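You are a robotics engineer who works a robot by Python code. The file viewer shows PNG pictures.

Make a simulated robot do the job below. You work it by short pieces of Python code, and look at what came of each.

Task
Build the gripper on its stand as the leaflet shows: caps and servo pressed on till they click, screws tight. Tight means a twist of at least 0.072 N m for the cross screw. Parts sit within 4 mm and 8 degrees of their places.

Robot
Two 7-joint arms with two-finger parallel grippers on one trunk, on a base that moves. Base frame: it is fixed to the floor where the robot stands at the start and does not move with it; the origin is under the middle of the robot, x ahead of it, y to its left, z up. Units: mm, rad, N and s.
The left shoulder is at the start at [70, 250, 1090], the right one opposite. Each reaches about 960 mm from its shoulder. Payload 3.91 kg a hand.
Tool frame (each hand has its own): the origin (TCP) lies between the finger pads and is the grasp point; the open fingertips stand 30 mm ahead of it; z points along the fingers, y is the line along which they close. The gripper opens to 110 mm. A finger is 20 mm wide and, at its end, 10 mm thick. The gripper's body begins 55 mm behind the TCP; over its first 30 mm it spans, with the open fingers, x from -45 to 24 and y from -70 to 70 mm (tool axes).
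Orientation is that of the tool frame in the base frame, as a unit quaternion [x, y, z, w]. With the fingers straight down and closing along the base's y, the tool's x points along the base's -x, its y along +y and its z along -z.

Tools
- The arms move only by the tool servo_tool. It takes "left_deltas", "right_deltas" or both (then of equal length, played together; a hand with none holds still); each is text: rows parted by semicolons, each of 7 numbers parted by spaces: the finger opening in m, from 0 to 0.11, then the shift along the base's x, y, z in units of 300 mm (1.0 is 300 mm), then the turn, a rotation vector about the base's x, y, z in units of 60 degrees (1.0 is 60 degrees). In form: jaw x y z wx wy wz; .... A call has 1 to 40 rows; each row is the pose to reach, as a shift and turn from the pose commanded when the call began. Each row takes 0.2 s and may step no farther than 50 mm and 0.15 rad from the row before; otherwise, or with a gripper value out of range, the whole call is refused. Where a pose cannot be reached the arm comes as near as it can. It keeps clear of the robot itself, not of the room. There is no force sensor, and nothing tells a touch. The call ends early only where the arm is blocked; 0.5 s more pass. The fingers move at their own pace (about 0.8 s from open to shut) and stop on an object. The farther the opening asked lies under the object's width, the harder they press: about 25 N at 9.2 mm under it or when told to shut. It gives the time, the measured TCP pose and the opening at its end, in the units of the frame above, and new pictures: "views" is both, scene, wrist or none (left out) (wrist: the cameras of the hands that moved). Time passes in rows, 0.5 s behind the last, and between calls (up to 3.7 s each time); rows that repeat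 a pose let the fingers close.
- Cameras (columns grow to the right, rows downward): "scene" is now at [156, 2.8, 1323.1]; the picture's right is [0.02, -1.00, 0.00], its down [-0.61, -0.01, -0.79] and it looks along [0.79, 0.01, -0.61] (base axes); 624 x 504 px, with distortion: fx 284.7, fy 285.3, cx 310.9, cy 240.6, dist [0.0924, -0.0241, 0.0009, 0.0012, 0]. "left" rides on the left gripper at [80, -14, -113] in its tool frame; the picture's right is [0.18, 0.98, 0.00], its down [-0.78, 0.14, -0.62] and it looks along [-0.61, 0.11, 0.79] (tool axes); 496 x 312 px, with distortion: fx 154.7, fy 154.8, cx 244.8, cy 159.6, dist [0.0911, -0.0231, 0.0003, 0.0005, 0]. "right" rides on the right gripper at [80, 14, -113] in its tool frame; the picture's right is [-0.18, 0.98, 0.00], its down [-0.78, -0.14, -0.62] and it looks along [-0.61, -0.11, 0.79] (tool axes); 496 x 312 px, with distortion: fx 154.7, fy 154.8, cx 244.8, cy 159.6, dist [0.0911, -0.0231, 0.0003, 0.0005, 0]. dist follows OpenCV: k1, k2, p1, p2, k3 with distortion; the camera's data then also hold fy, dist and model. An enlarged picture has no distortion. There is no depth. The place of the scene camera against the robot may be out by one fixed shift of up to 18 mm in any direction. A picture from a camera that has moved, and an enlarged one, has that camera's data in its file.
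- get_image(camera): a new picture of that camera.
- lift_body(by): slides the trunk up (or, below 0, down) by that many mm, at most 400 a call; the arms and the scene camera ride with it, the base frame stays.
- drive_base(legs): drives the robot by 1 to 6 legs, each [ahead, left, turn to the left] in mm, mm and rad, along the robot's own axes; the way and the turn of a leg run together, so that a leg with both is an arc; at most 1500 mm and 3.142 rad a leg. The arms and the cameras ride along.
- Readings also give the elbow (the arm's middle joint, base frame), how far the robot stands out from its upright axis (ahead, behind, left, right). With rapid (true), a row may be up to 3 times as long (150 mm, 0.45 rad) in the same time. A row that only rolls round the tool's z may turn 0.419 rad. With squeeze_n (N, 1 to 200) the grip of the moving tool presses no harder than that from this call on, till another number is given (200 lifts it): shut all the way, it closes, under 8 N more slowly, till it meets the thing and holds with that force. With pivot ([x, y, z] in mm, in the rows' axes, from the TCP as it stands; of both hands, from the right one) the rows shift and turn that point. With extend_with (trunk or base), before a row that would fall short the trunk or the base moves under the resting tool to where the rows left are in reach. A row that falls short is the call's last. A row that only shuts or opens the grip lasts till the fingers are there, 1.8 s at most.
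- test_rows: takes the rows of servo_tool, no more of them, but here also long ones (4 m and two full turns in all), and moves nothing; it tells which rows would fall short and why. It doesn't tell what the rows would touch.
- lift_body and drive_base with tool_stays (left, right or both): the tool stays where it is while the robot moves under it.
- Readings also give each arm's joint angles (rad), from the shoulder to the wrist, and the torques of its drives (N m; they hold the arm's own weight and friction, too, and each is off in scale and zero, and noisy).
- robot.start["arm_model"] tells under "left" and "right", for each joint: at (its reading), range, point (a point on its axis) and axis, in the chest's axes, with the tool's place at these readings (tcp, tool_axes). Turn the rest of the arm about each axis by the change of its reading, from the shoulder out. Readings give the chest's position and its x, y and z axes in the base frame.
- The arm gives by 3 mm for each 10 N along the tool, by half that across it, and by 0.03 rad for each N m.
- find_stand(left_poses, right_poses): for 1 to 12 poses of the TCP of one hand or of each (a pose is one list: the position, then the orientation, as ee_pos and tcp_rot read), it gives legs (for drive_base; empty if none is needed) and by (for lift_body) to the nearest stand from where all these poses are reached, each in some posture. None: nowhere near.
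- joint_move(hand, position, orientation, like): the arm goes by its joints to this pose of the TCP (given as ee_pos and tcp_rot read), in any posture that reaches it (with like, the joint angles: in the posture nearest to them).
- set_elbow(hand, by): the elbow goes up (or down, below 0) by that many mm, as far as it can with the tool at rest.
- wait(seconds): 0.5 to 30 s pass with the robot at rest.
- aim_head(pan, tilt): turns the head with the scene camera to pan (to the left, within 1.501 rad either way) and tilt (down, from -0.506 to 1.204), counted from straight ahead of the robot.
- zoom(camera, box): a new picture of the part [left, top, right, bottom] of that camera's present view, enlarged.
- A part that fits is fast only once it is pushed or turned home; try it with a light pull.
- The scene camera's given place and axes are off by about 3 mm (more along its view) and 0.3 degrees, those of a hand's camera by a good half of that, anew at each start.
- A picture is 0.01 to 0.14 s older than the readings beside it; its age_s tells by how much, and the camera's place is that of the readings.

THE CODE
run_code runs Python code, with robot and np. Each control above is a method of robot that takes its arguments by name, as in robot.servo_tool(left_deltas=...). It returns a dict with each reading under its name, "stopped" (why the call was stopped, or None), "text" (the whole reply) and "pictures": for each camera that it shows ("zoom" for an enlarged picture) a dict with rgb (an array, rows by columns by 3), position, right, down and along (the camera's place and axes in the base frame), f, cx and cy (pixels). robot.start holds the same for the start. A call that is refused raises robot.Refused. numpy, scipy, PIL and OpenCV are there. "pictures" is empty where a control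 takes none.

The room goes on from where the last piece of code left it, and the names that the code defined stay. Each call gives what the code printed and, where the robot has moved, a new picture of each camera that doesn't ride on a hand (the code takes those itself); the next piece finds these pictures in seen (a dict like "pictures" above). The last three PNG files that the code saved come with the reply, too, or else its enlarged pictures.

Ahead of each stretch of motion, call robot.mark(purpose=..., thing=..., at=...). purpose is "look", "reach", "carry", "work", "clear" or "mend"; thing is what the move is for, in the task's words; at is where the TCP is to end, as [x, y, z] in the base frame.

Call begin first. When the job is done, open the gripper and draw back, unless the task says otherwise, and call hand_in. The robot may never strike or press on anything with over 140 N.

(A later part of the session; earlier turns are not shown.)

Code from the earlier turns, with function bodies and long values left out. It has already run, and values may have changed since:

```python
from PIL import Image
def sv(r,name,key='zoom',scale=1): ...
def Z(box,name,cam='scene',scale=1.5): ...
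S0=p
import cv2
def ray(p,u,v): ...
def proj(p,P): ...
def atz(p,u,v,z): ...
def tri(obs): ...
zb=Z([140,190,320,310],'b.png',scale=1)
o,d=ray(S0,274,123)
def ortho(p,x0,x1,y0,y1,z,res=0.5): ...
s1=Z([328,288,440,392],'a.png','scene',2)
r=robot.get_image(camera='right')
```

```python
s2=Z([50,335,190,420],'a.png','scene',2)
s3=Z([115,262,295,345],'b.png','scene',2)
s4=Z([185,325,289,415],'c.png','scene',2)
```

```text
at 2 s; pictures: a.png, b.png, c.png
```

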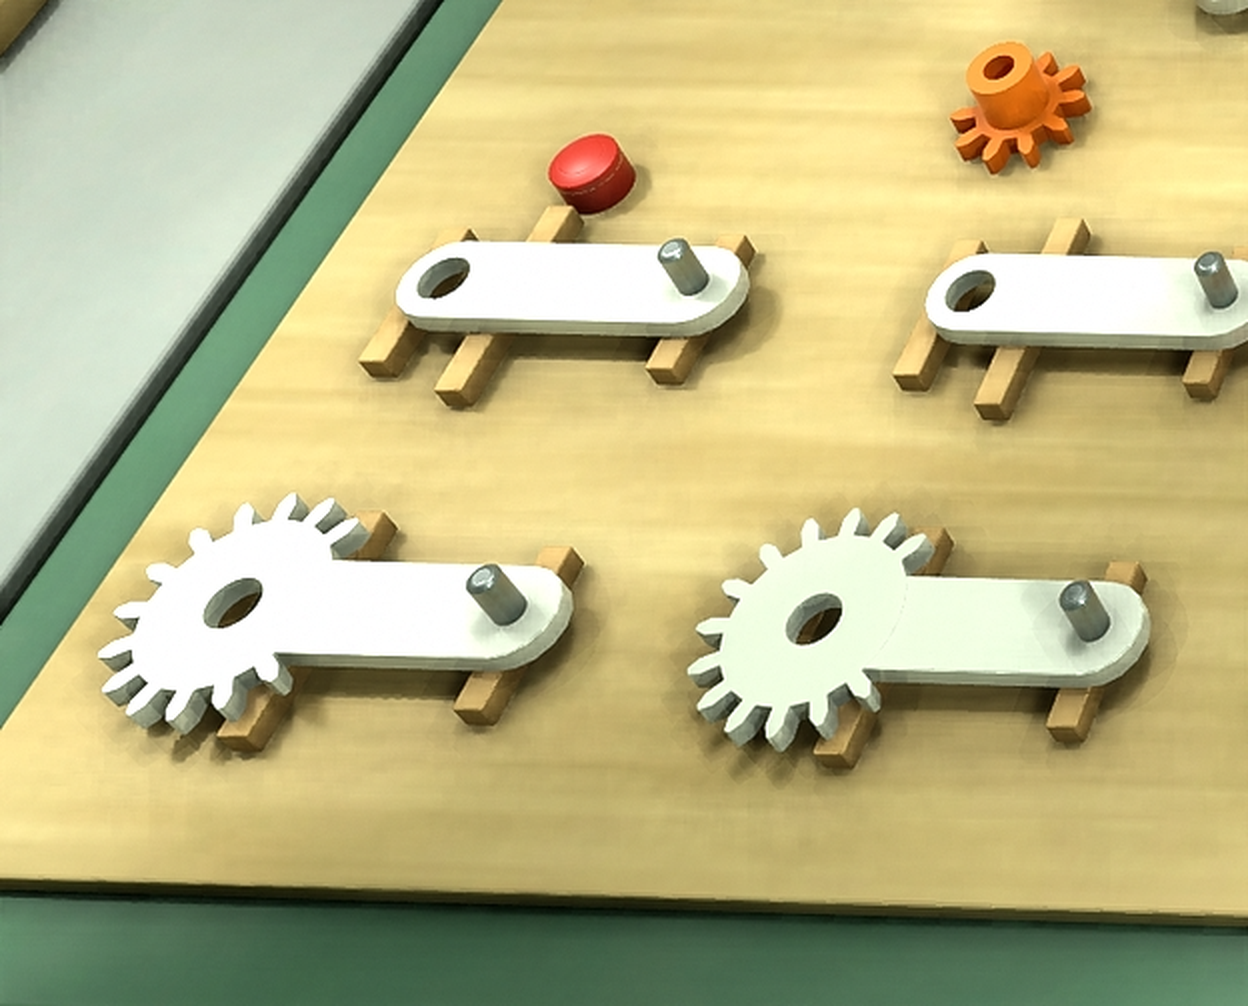

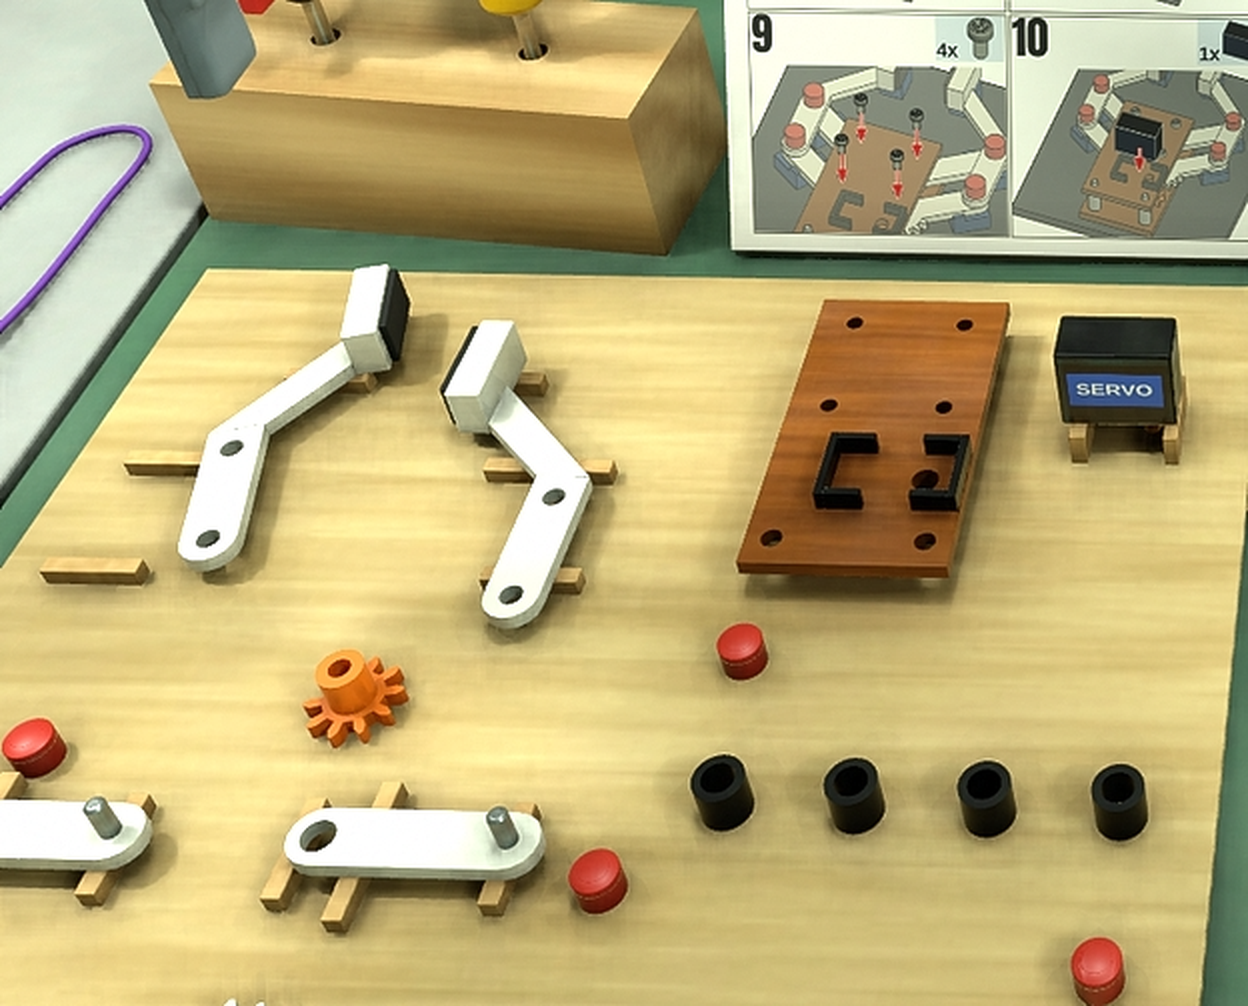

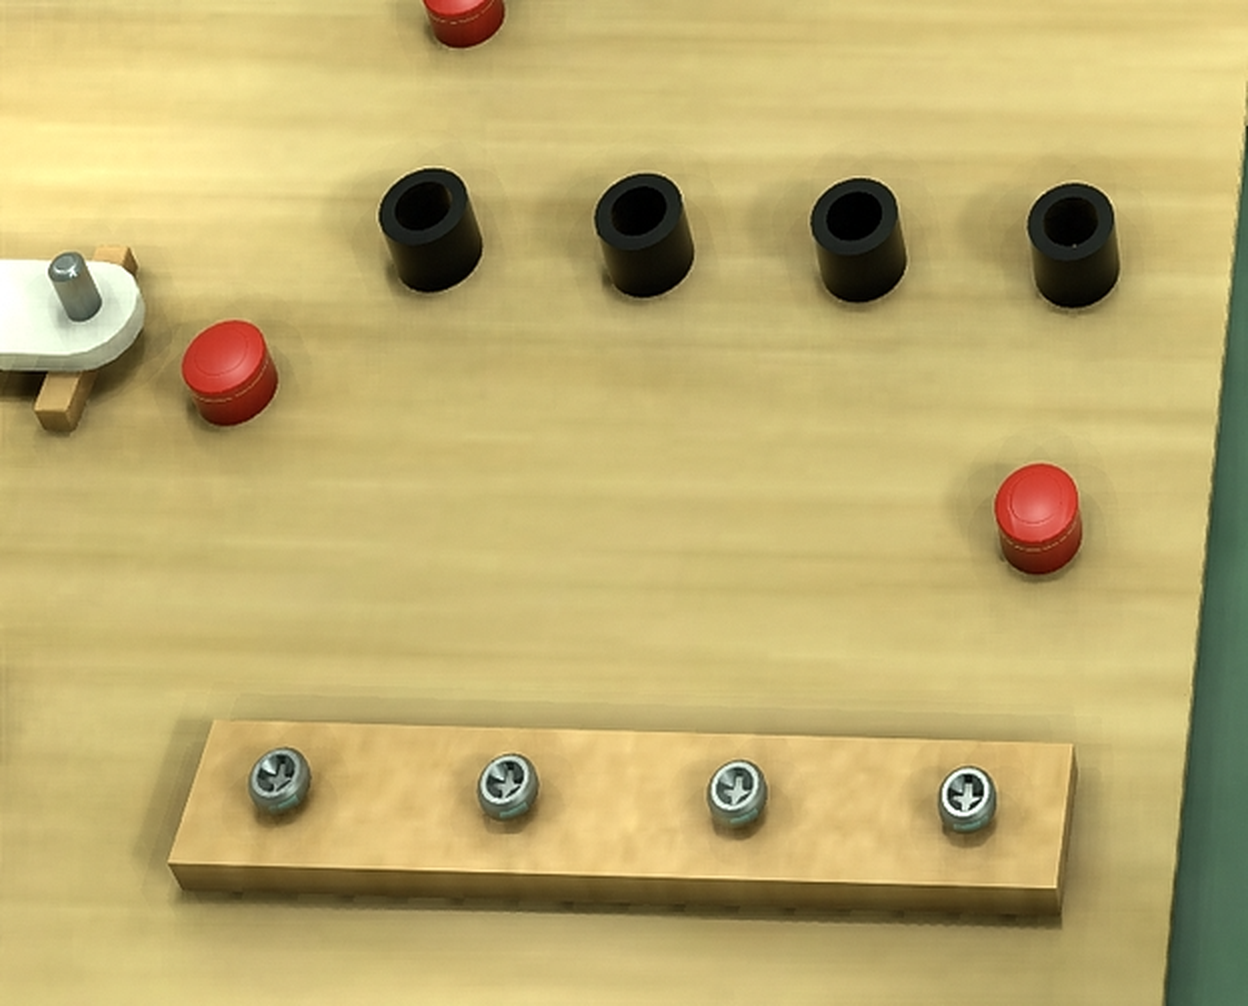

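```python
r1=Z([172,38,292,152],'a.png','right',2.5)
r=robot.get_image(camera='left'); L1=sv(r,'b.png','left',2); print(r['text'])
r2=Z([335,0,496,150],'c.png','right',2.5)
```

```text
taken
at 2 s; pictures: a.png, b.png, c.png
```

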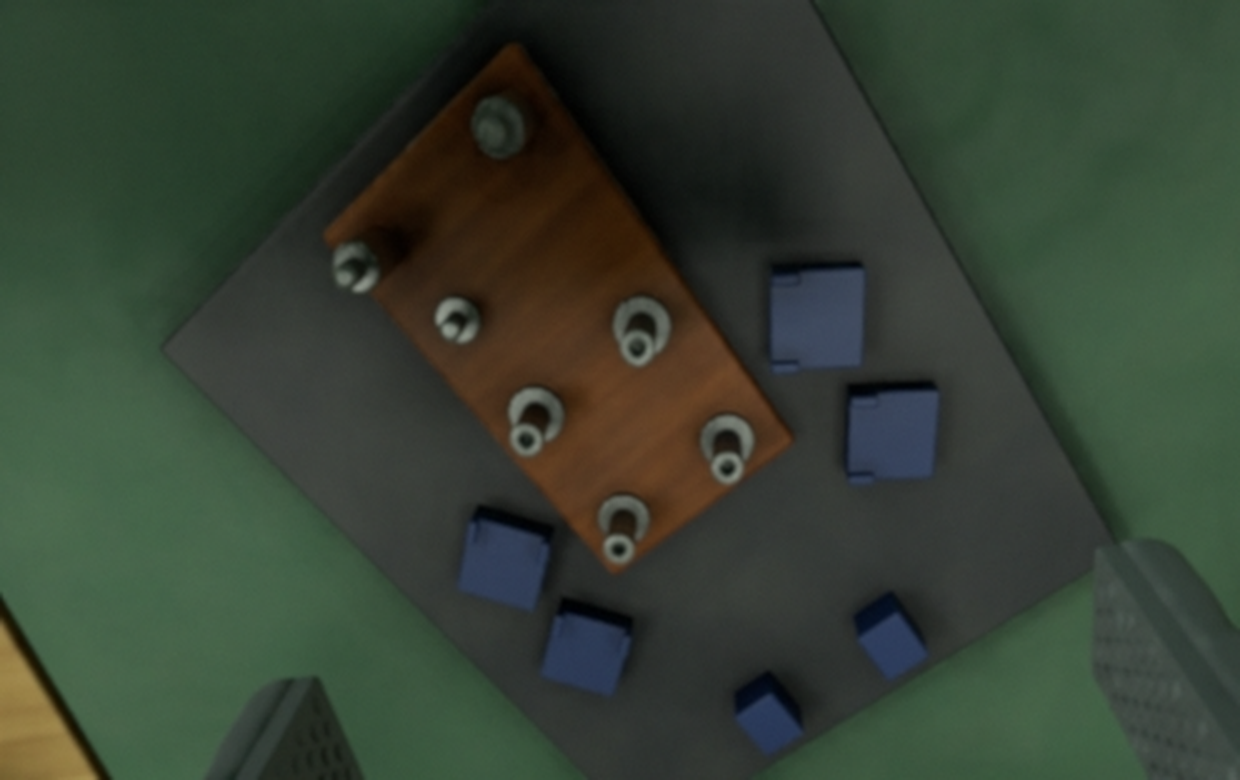

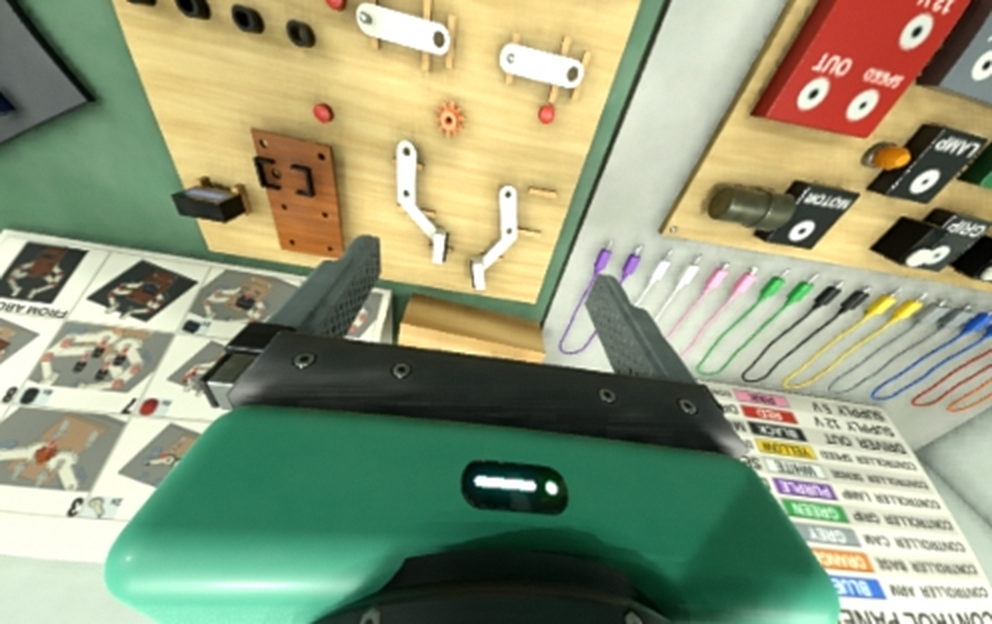

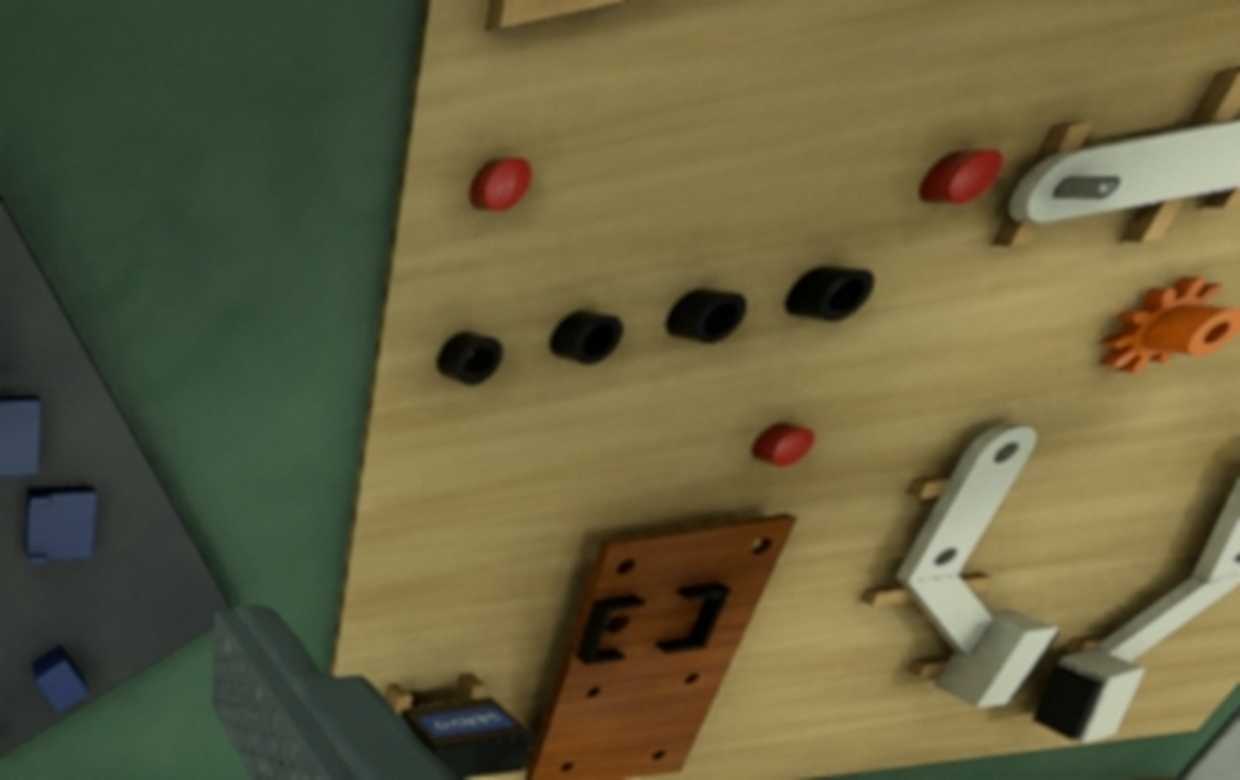

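```python
l1=Z([170,0,305,75],'a.png','left',2.5)
l2=Z([165,62,300,150],'b.png','left',2.5)
l3=Z([70,35,200,135],'c.png','left',2.5)
```

```text
at 2 s; pictures: a.png, b.png, c.png
```

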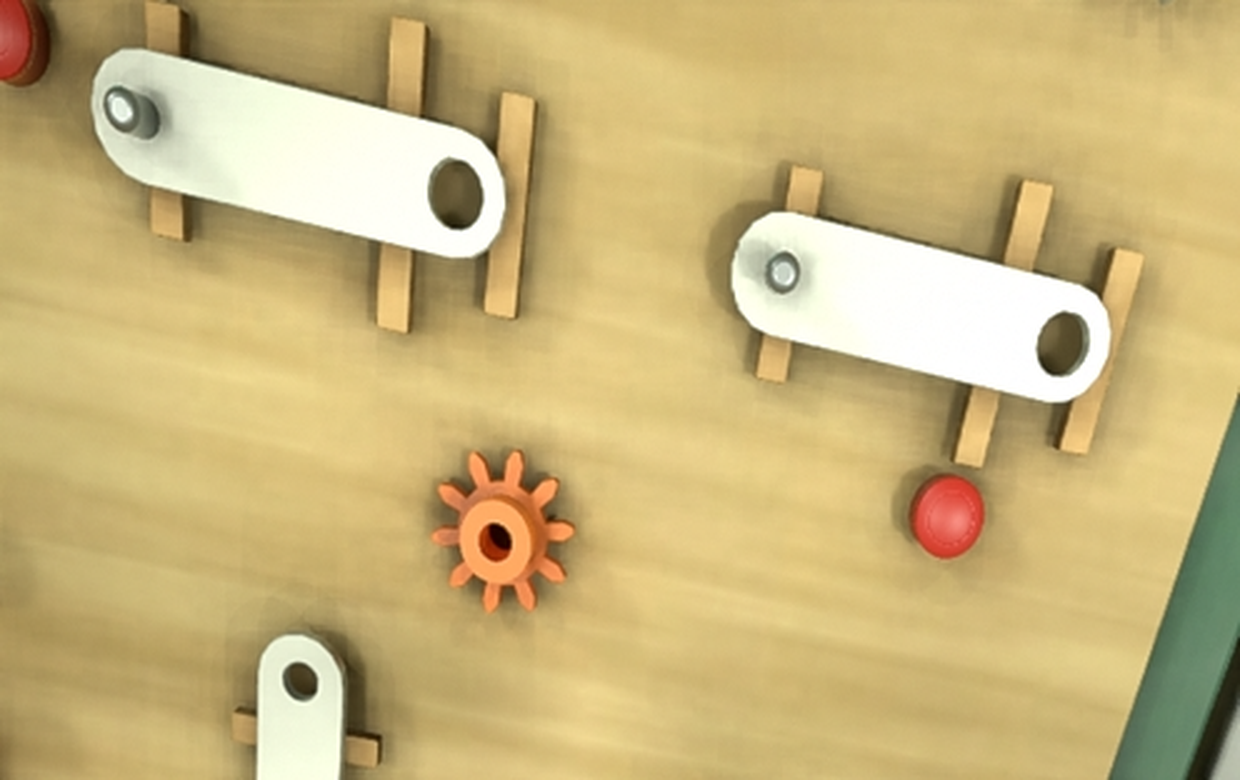

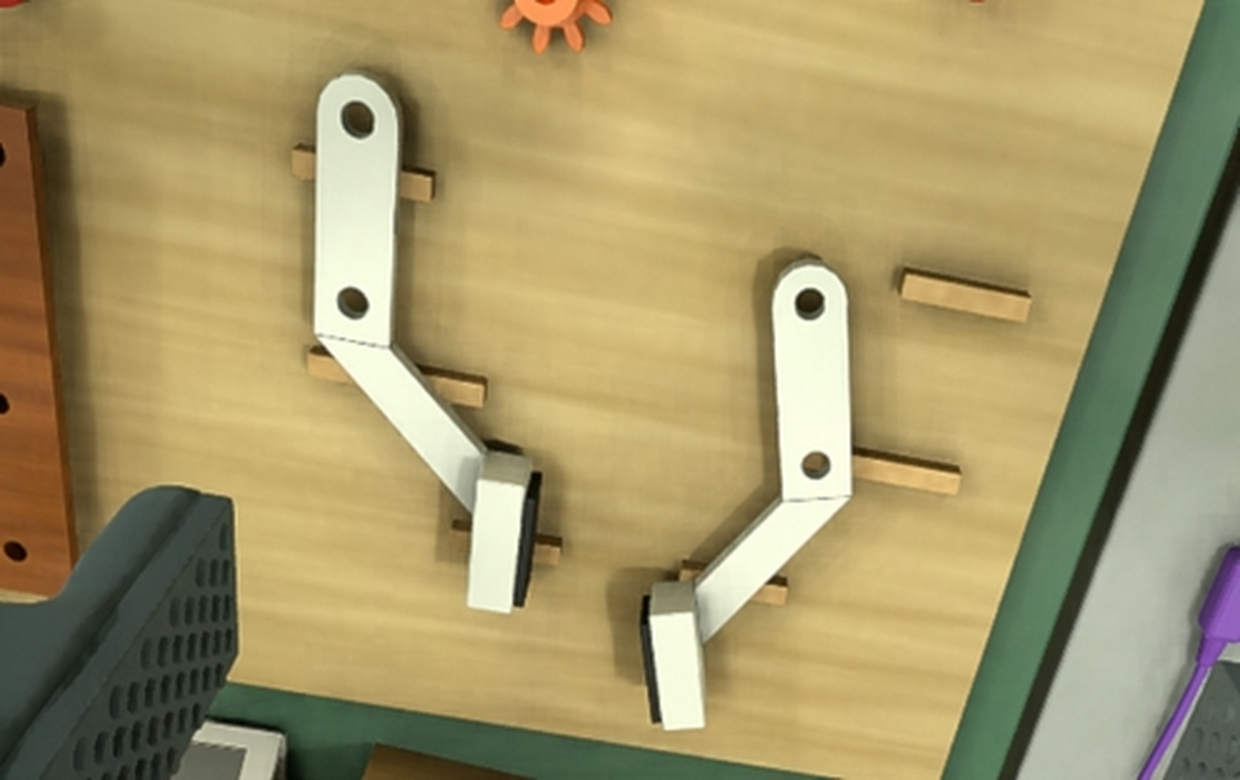

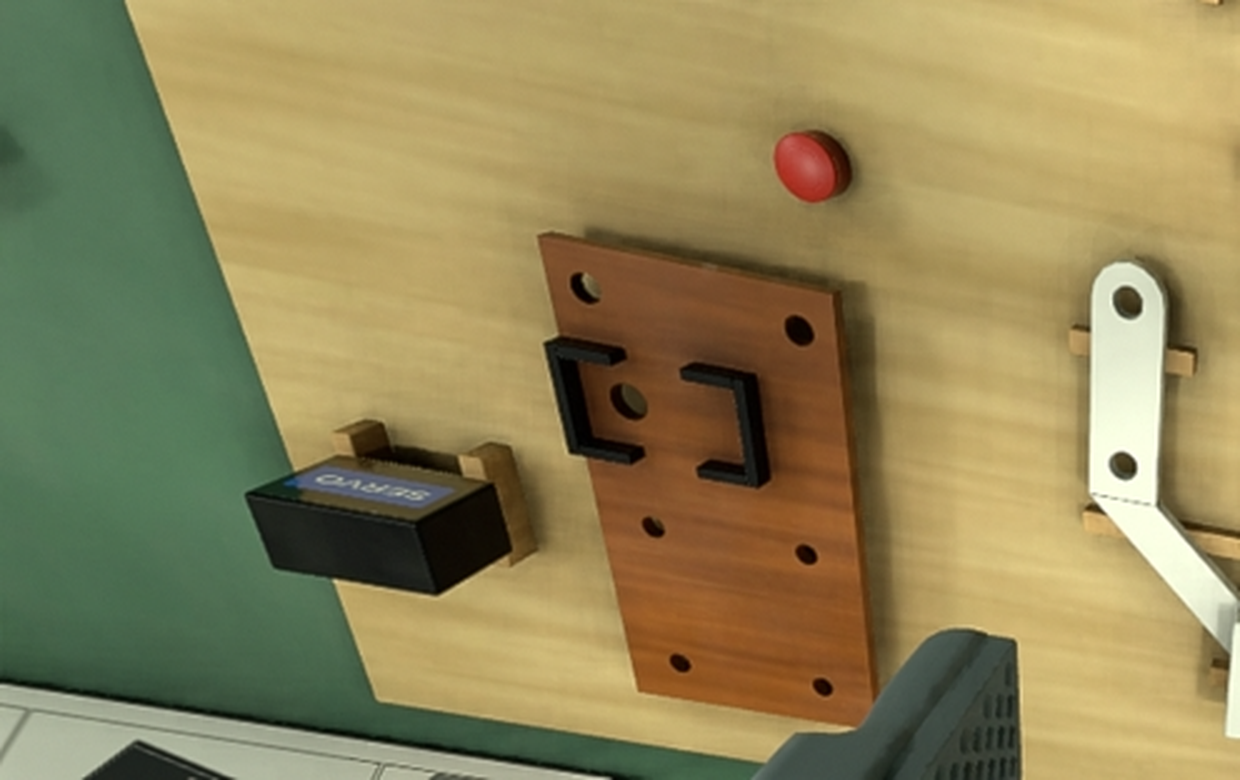

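```python
from scipy.optimize import least_squares
from scipy.spatial.transform import Rotation as Ro
OBS=[]  # (pic,cam,posekey,name,u,v,sig)
def add(p,cam,key,sc,d,sig=0.7):
    for n,(U,V) in d.items(): OBS.append((p,cam,key,n,(U+.5)/sc-.5,(V+.5)/sc-.5,sig))
add(s1,'scene','s0',2,dict(FL=(521,390),FR=(675,321),ML=(639,542),MR=(798,466),PP=(895,629),NL=(822,776),NR=(1032,666)))
add(r1,'right','r0',2.5,dict(ML=(638,347),MR=(526,440),FL=(728,467),FR=(619,549),PP=(450,328),NL=(491,132),NR=(345,273)))
add(s2,'scene','s0',2,dict(lAh=(443,278),lAp=(673,249),lBh=(970,291),lBp=(1210,261),pin=(999,68),capA=(586,160)))
add(l1,'left','l0',2.5,dict(lBh=(456,194),lBp=(121,109),lAh=(1063,344),lAp=(784,273),pin=(495,541),capA=(946,518)))
add(s3,'scene','s0',2,dict(fLn=(207,539),fLf=(231,447),fRn=(511,595),fRf=(553,496),pNL=(771,538),pNR=(925,541),pML=(828,405),pMR=(944,407),pFL=(854,323),pFR=(964,325)))
add(l2,'left','l0',2.5,dict(fRn=(358,119),fRf=(352,302),fLn=(809,303),fLf=(816,465)))
add(l3,'left','l0',2.5,dict(pNR=(586,287),pNL=(799,330),pMR=(653,527),pML=(806,554),pFR=(680,662),pFL=(823,687)))
add(r2,'right','r0',2.5,dict(fRn=(1007,452),fRf=(946,557),pNR=(626,567),pNL=(761,546),pMR=(593,692),pML=(692,679),pFR=(567,767),pFL=(659,755),pin=(1217,330),lBp=(1106,185)))
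CAL={c:np.zeros(6) for c in ['scene','left','right']}; POSE={}; PTS={}
def orth(p):
    M=np.array([p['right'],p['down'],p['along']]).T; U,_,Vt=np.linalg.svd(M); return U@Vt
def corr(p,cam,cal=None,pe=None):
    c=(CAL[cam] if cal is None else cal)
    if pe is not None: c=c+pe
    M=orth(p); q=dict(p); q['position']=np.array(p['position'])+M@c[:3]
    M2=M@Ro.from_rotvec(c[3:]*1e-3).as_matrix(); q['right'],q['down'],q['along']=M2.T; return q
SAMEZ=[['FL','FR','ML','MR'],['NL','NR'],['pNL','pNR','pML','pMR','pFL','pFR'],['lAh','lBh'],['lAp','lBp']]
def BA(verbose=True,extra=None):
    names=sorted({o[3] for o in OBS}); keys=sorted({o[2] for o in OBS}); cams=['scene','left','right']
    names=[n for n in names if len({o[2] for o in OBS if o[3]==n})>1]
    obs=[o for o in OBS if o[3] in names]
    X0=[PTS[n] if n in PTS else tri([(corr(o[0],o[1]),o[4],o[5]) for o in obs if o[3]==n])[0] for n in names]
    x0=np.concatenate([CAL[c] for c in cams]+[POSE.get(k,np.zeros(6)) for k in keys]+X0)
    groups={}
    for o in obs: groups.setdefault(id(o[0]),[]).append(o)
    def unpack(x):
        return {c:x[6*i:6*i+6] for i,c in enumerate(cams)},{k:x[18+6*i:24+6*i] for i,k in enumerate(keys)},{n:x[18+6*len(keys)+3*i:][:3] for i,n in enumerate(names)}
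    def f(x,det=False):
        C,Pe,P=unpack(x); res=[];D=[]
        for g in groups.values():
            q=corr(g[0][0],g[0][1],C[g[0][1]],Pe[g[0][2]])
            e=proj(q,[P[o[3]] for o in g])-np.array([[o[4],o[5]] for o in g])
            res.append((e/np.array([[o[6]] for o in g])).ravel())
            if det: D+=[(o[2],o[3],ee) for o,ee in zip(g,e)]
        if det: return D
        res.append(C['scene']/[10,10,10,5,5,5]); res.append(C['left']/[1.5,1.5,2,3,3,3]); res.append(C['right']/[1.5,1.5,2,3,3,3])
        for k in keys: res.append(Pe[k]/[.3,.3,.3,1,1,1])
        for s in SAMEZ:
            z=np.array([P[n][2] for n in s if n in P])
            if len(z)>1: res.append((z-z.mean())/0.15)
        if extra: res.append(np.array(extra(P)))
        return np.concatenate(res)
    s=least_squares(f,x0,loss='soft_l1',f_scale=2)
    C,Pe,P=unpack(s.x); CAL.update(C); POSE.update(Pe); PTS.update(P)
    if verbose:
        cov=np.linalg.inv(s.jac.T@s.jac); sd=np.sqrt(np.diag(cov)); Cs,Ps,Ss=unpack(sd)
        for c in cams: print(c,C[c],Cs[c])
        for k in keys: print(' pose',k,Pe[k])
        for n in names: print(n,P[n],Ss[n])
        D=f(s.x,True); print('rms',np.sqrt(np.mean([d[2]**2 for d in D])),[(d[0],d[1],d[2]) for d in D if np.abs(d[2]).max()>1.5])
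BA()
```

```text
scene [ 4.08 -1.1  -8.85  5.07  0.01  2.47] [2.46 2.52 2.39 3.49 3.14 2.37]
left [-0.01 -0.09 -0.64  0.82  0.99 -0.53] [1.47 1.29 1.58 2.73 2.65 2.38]
right [ 0.23  0.08  0.93  1.2  -2.49 -0.37] [1.49 1.26 1.57 2.59 2.75 2.2 ]
 pose l0 [-0.   -0.   -0.01  0.09  0.11 -0.06]
 pose r0 [ 0.01  0.    0.02  0.13 -0.26 -0.04]
 pose s0 [ 0.   -0.   -0.01  0.18  0.    0.1 ]
FL [ 731.76 -122.11  826.08] [1.69 1.97 3.17]
FR [ 740.14 -161.32  826.08] [1.74 2.19 3.17]
ML [ 692.73 -130.44  826.08] [1.6  2.   3.17]
MR [ 701.08 -169.71  826.08] [1.64 2.23 3.17]
NL [ 635.01 -137.72  835.83] [1.59 1.98 3.01]
NR [ 645.08 -186.47  835.86] [1.62 2.25 3.01]
PP [ 669.02 -176.32  814.59] [1.68 2.28 3.38]
capA [858.25 389.34 795.32] [1.78 2.   2.85]
fLf [964.15 350.73 798.3 ] [2.35 1.91 3.1 ]
fLn [923.82 350.94 798.04] [2.08 1.88 2.98]
fRf [915.18 242.05 798.15] [1.96 1.5  2.76]
fRn [876.57 252.78 797.84] [1.8  1.51 2.73]
lAh [831.74 410.32 797.59] [1.7  2.07 2.72]
lAp [817.3  357.26 810.44] [1.62 1.82 2.59]
lBh [801.24 299.53 797.58] [1.59 1.62 2.71]
lBp [786.73 246.26 810.43] [1.54 1.46 2.58]
pFL [969.09 140.02 802.86] [2.19 1.43 2.66]
pFR [958.3  101.39 802.86] [2.15 1.44 2.66]
pML [930.32 150.66 802.87] [2.01 1.4  2.66]
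pMR [919.76 111.84 802.85] [1.98 1.4  2.66]
pNL [875.54 170.9  802.84] [1.79 1.38 2.66]
pNR [862.24 122.74 802.85] [1.76 1.37 2.66]
pin [854.   298.91 804.85] [1.72 1.62 2.71]
rms 0.20284712809547958 []
at 2 s; pictures: none, as the robot has not moved
```

```python
s5=Z([336,318,398,364],'a.png','scene',2)
s6=Z([376,303,436,351],'b.png','scene',2)
s7=Z([380,335,442,385],'c.png','scene',2)
```

```text
at 2 s; pictures: a.png, b.png, c.png
```

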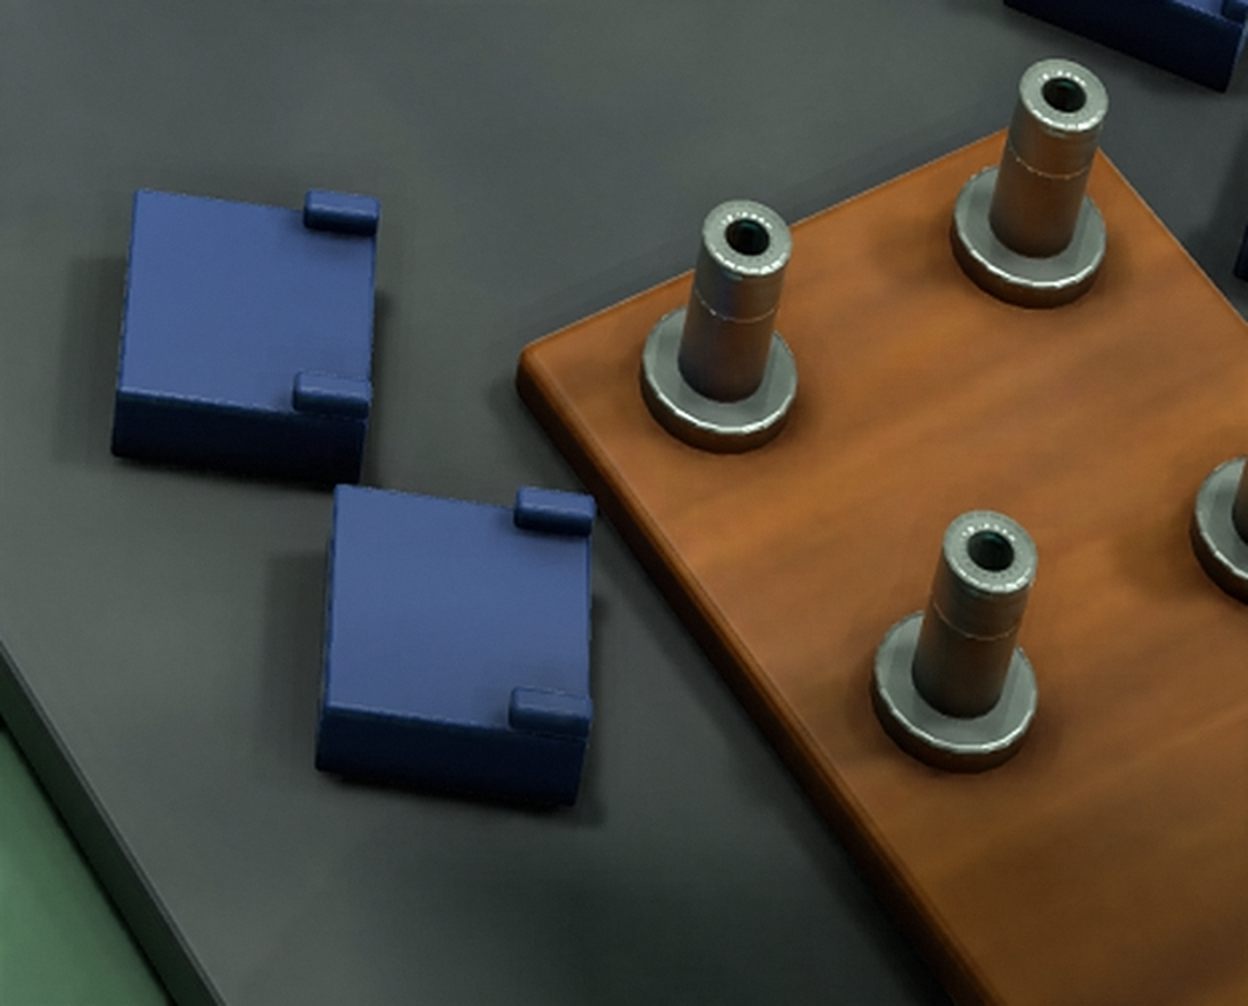

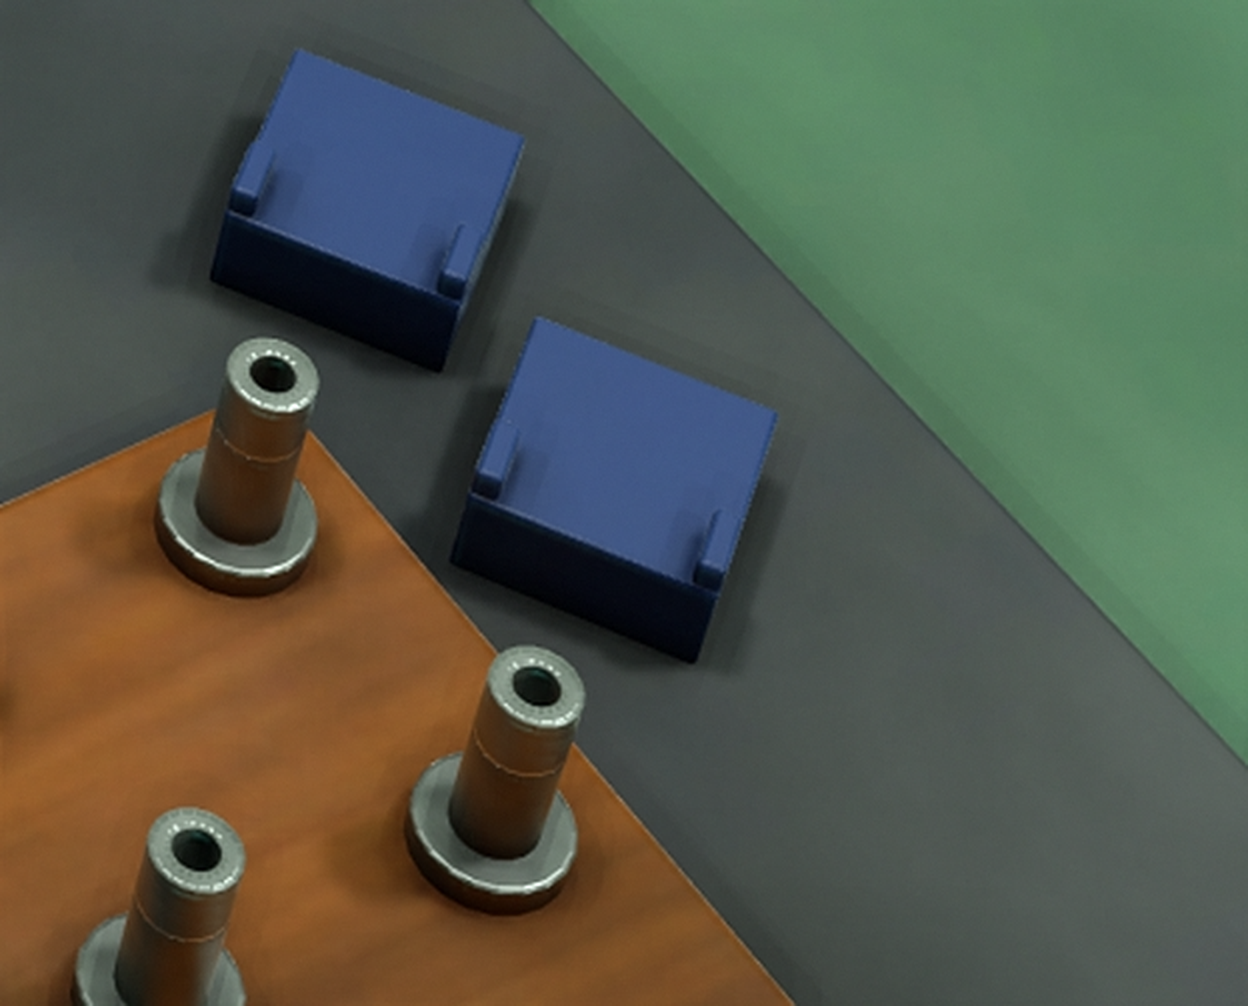

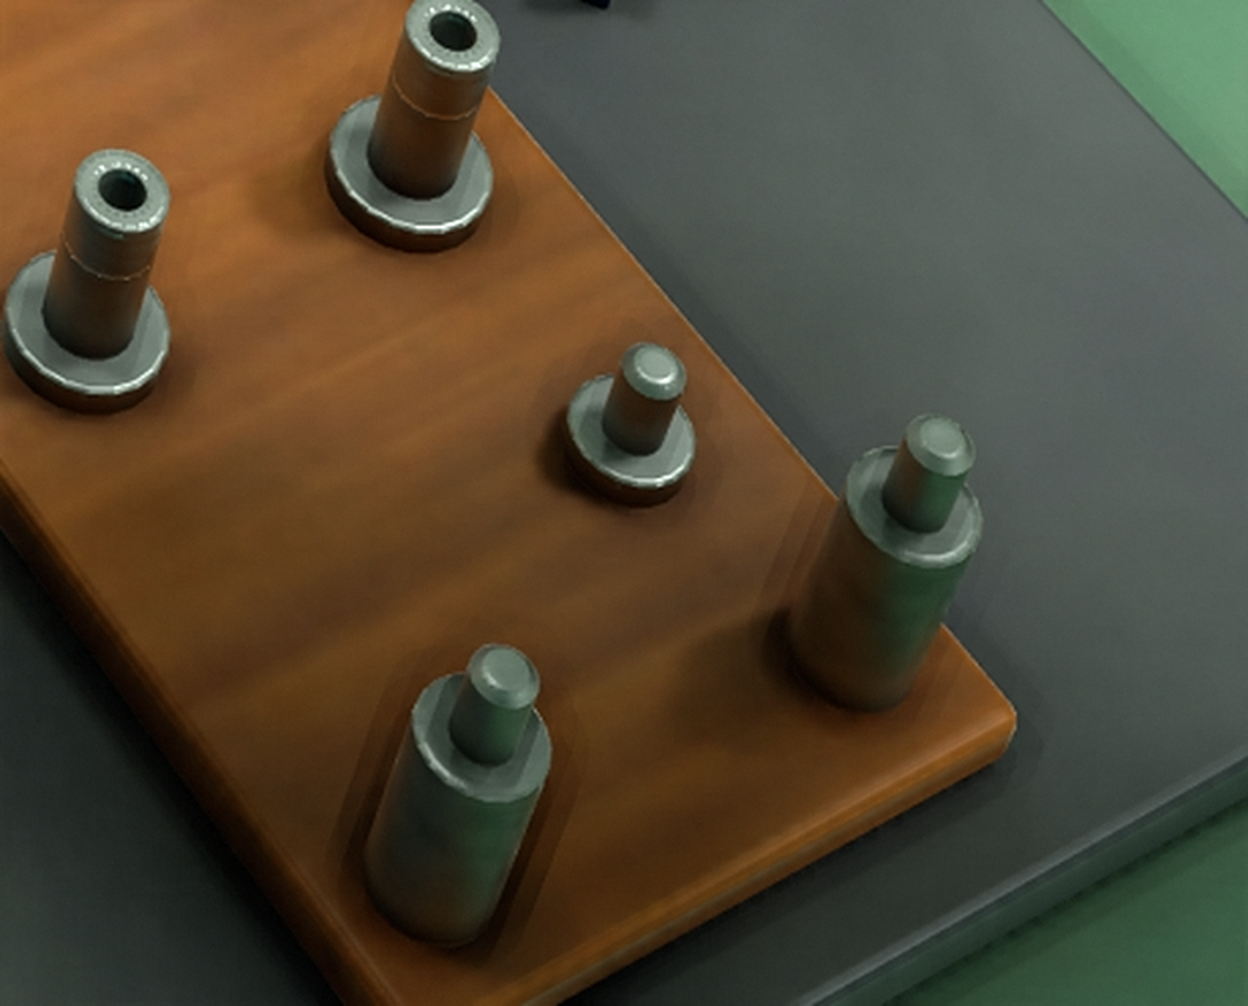

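```python
def C(p,cam,key=None): return corr(p,cam,None,POSE.get(key) if key else None)
def px(U,V,sc): return (U+.5)/sc-.5,(V+.5)/sc-.5
def AZ(q,U,V,sc,z): return atz(q,*px(U,V,sc),z)
def HZ(q,U,V,sc,xy):
    o,d=ray(q,*px(U,V,sc)); t=(np.array(xy[:2])-o[:2])@d[:2]/(d[:2]@d[:2]); P=o+t*d; return round(P[2],2), round(np.linalg.norm(P[:2]-xy[:2]),2)
def stand_frame():
    global SO,SU,SV,SYAW
    m=np.array([[0,20],[0,-20],[40,20],[40,-20],[-58,25],[-58,-25]],float); w=np.array([PTS[n][:2] for n in ['ML','MR','FL','FR','NL','NR']])
    mc=m-m.mean(0); wc=w-w.mean(0); SYAW=np.arctan2((mc[:,0]*wc[:,1]-mc[:,1]*wc[:,0]).sum(),(mc*wc).sum())
    SU=np.array([np.cos(SYAW),np.sin(SYAW),0]); SV=np.array([-SU[1],SU[0],0])
    SO=np.r_[w.mean(0)-m.mean(0)[0]*SU[:2]-m.mean(0)[1]*SV[:2],PTS['ML'][2]]
def toS(P): d=np.array(P)-SO; return np.array([d@SU,d@SV,d[2]])
def frS(a,b,c=0): return SO+a*SU+b*SV+np.array([0,0,c])
stand_frame(); print(SO,SYAW)
for n in ['ML','MR','FL','FR','NL','NR','PP']: print(n,toS(PTS[n]))
q5=C(s5,'scene','s0');q6=C(s6,'scene','s0');q7=C(s7,'scene','s0')
print('collar top',HZ(q5,955,681,2,PTS['ML']),HZ(q5,720,370,2,PTS['FL']),HZ(q7,631,431,2,PTS['PP']),'shoulder',HZ(q7,481,736,2,PTS['NL']))
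print('post dia',np.linalg.norm(AZ(q5,943,548,2,826)-AZ(q5,1037,556,2,826)),'hole',np.linalg.norm(AZ(q5,967,550,2,826)-AZ(q5,1013,553,2,826)))
print('collar dia',np.linalg.norm(AZ(q5,873,675,2,804)-AZ(q5,1037,688,2,804)))
zc_=804
for nm,q,pts in [('Lgear',q5,[(337,485),(323,700),(588,735),(517,490),(595,496),(515,516),(512,689),(590,696),(510,714)]),('Llink',q5,[(137,189),(118,388),(368,417)]),('Rgear',q6,[(538,318),(778,413),(469,495),(718,592)]),('Rlink',q6,[(299,49),(524,138),(228,211),(461,301)])]:
    print(nm,[toS(AZ(q,U,V,2,zc_))[:2] for U,V in pts])
q1=C(s1,'scene','s0'); qr=C(r1,'right','r0')
def T2(*a): return tri([(q,*px(U,V,sc)) for q,U,V,sc in a])
for a in [((q5,337,485,2),(qr,863,366,2.5)),((q5,323,700,2),(qr,864,267,2.5)),((q6,778,413,2),(qr,459,587,2.5)),((q6,538,318,2),(qr,533,610,2.5)),((q1,289,126,2),(qr,891,680,2.5)),((q1,231,148,2),(qr,927,656,2.5)),((q1,273,204,2),(qr,892,614,2.5)),((q1,330,182,2),(qr,856,637,2.5)),((q1,463,55,2),(qr,767,757,2.5)),((q1,509,109,2),(qr,735,715,2.5)),((q1,412,447,2),(qr,793,439,2.5))]:
    X,e=T2(*a); print(toS(X),e)
print('stand top',HZ(q5,316,768,2,AZ(q5,323,700,2,804)))
```

```text
[ 696.83 -150.05  826.08] 0.20884309800411485
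ML [ 0.05 20.04  0.  ]
MR [  0.07 -20.11  -0.  ]
FL [39.96 20.09 -0.  ]
FR [ 40.03 -20.    -0.  ]
NL [-57.92  24.88   9.75]
NR [-58.18 -24.9    9.78]
PP [-32.66 -19.93 -11.49]
collar top (np.float64(803.52), np.float64(0.26)) (np.float64(803.43), np.float64(0.29)) (np.float64(804.07), np.float64(0.12)) shoulder (np.float64(825.62), np.float64(0.15))
post dia 9.003320732702445 hole 4.417861556958549
collar dia 16.09716955718867
Lgear [array([45.33, 63.51]), array([25.33, 77.82]), array([10.68, 56.33]), array([36.78, 47.23]), array([32.71, 40.44]), array([34.34, 49.1 ]), array([18.15, 60.27]), array([14.13, 53.74]), array([15.95, 61.98])]
Llink [array([85.43, 63.36]), array([65.04, 77.83]), array([50.73, 56.3 ])]
Rgear [array([ 45.46, -63.58]), array([ 25.02, -78.08]), array([ 31.  , -42.59]), array([ 10.75, -57.66])]
Rlink [array([ 85.62, -63.74]), array([ 65.01, -77.95]), array([ 71.1 , -42.88]), array([ 50.76, -57.7 ])]
[ 46.03  63.32 -22.82] [0.33, 0.33]
[ 24.92  77.66 -22.  ] [0.41, 0.41]
[ 24.78 -76.95 -21.08] [0.47, 0.47]
[ 45.65 -63.64 -22.3 ] [0.12, 0.12]
[134.21  17.6  -15.64] [0.59, 0.59]
[136.55  31.34 -19.66] [0.05, 0.05]
[118.16  30.07 -21.48] [0.93, 0.93]
[115.66  16.84 -17.42] [0.48, 0.48]
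[136.96 -34.64 -19.23] [0.26, 0.26]
[113.66 -31.32 -13.7 ] [0.13, 0.13]
[ 52.69  35.32 -26.97] [0.12, 0.12]
stand top (np.float64(791.98), np.float64(0.32))
at 2 s; pictures: none, as the robot has not moved
```

```python
from PIL import ImageDraw
def orthoF(q,O,ex,half,res,z=None,grid=5,circ=(),gain=1.0,ey=None):
    # picture up = ex, picture left = z x ex ; O centre
    O=np.array(O,float); ex=np.array(ex,float); ex/=np.linalg.norm(ex)
    if ey is None: ey=np.cross([0,0,1],ex)
    if z is not None: O=np.r_[O[:2],z]
    hx,hy=(half,half) if np.isscalar(half) else half
    a=np.arange(hx,-hx-1e-6,-res); b=np.arange(hy,-hy-1e-6,-res); A,B=np.meshgrid(a,b,indexing='ij')
    uv=proj(q,O+A.reshape(-1,1)*ex+B.reshape(-1,1)*ey).astype(np.float32)
    im=cv2.remap(q['rgb'],uv[:,0].reshape(A.shape),uv[:,1].reshape(A.shape),cv2.INTER_CUBIC)
    if gain!=1: im=(255*np.clip(im/255.,0,1)**(1/gain)).astype(np.uint8)
    I=Image.fromarray(im); D=ImageDraw.Draw(I,'RGBA')
    if grid:
        for g in np.arange(-(hx//grid)*grid,hx+.01,grid):
            y=(hx-g)/res; D.line([0,y,I.width,y],fill=(0,255,255,150 if abs(g)<1e-6 else 50)); D.text((1,y-10),'%g'%g,fill=(0,0,255,255))
        for g in np.arange(-(hy//grid)*grid,hy+.01,grid):
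            x=(hy-g)/res; D.line([x,0,x,I.height],fill=(0,255,255,150 if abs(g)<1e-6 else 50)); D.text((x+1,1),'%g'%g,fill=(0,0,255,255))
    for ca,cb,cr in circ:
        x=(hy-cb)/res;y=(hx-ca)/res; D.ellipse([x-cr/res,y-cr/res,x+cr/res,y+cr/res],outline=(255,0,255,220))
    return I
def cat(ims,name,vert=False):
    if vert: W=max(i.width for i in ims);H=sum(i.height+4 for i in ims)
    else: W=sum(i.width+4 for i in ims);H=max(i.height for i in ims)
    I=Image.new('RGB',(W,H)); o=0
    for i in ims: I.paste(i,(0,o) if vert else (o,0)); o+=(i.height if vert else i.width)+4
    if name: I.save(name)
    return I
def unit(v): v=np.array(v,float); return v/np.linalg.norm(v)
q2=C(s2,'scene','s0')
gAh=AZ(q2,233,603,2,797.6);gAp=AZ(q2,483,578,2,810.4);gBh=AZ(q2,814,619,2,797.6);gBp=AZ(q2,1077,593,2,810.4)
print(gAh,gAp,gBh,gBp,np.linalg.norm((gAh-gAp)[:2]),np.linalg.norm((gBh-gBp)[:2]))
ims=[]
for h,p_ in [(gAh,gAp),(gBh,gBp)]:
    e=unit(np.r_[(p_-h)[:2],0]); print(np.degrees(np.arctan2(e[1],e[0]))); ims.append(orthoF(q2,h+20*e,e,(50,30),0.11,circ=[(-20,0,5)]))
cat(ims,'a.png')
ql1=C(l1,'left','l0'); ql2=C(l2,'left','l0'); ims=[]
e=unit(np.r_[(PTS['lBp']-PTS['lBh'])[:2],0]); ims.append(orthoF(ql1,PTS['lBh']+25*e,e,(50,25),0.11,circ=[(-25,0,5)]))
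e=unit(np.r_[(PTS['fRf']-PTS['fRn'])[:2],0]); ims.append(orthoF(ql2,PTS['fRn']+20*e,e,(50,25),0.11,circ=[(-20,0,3.5)]))
cat(ims,'b.png')
print('thick',HZ(q2,1000,686,2,AZ(q2,1000-6,672,2,797.6)),'support',HZ(q2,1050,738,2,AZ(q2,1045,723,2,791.6)))
```

```text
[764.25 428.98 797.6 ] [749.54 375.92 810.4 ] [733.61 318.25 797.6 ] [719.06 264.91 810.4 ] 55.059707403548444 55.28495731504353
-105.49622178129565
-105.26090159597449
thick (np.float64(792.58), np.float64(0.39)) support (np.float64(786.39), np.float64(0.6))
at 2 s; pictures: a.png, b.png
```

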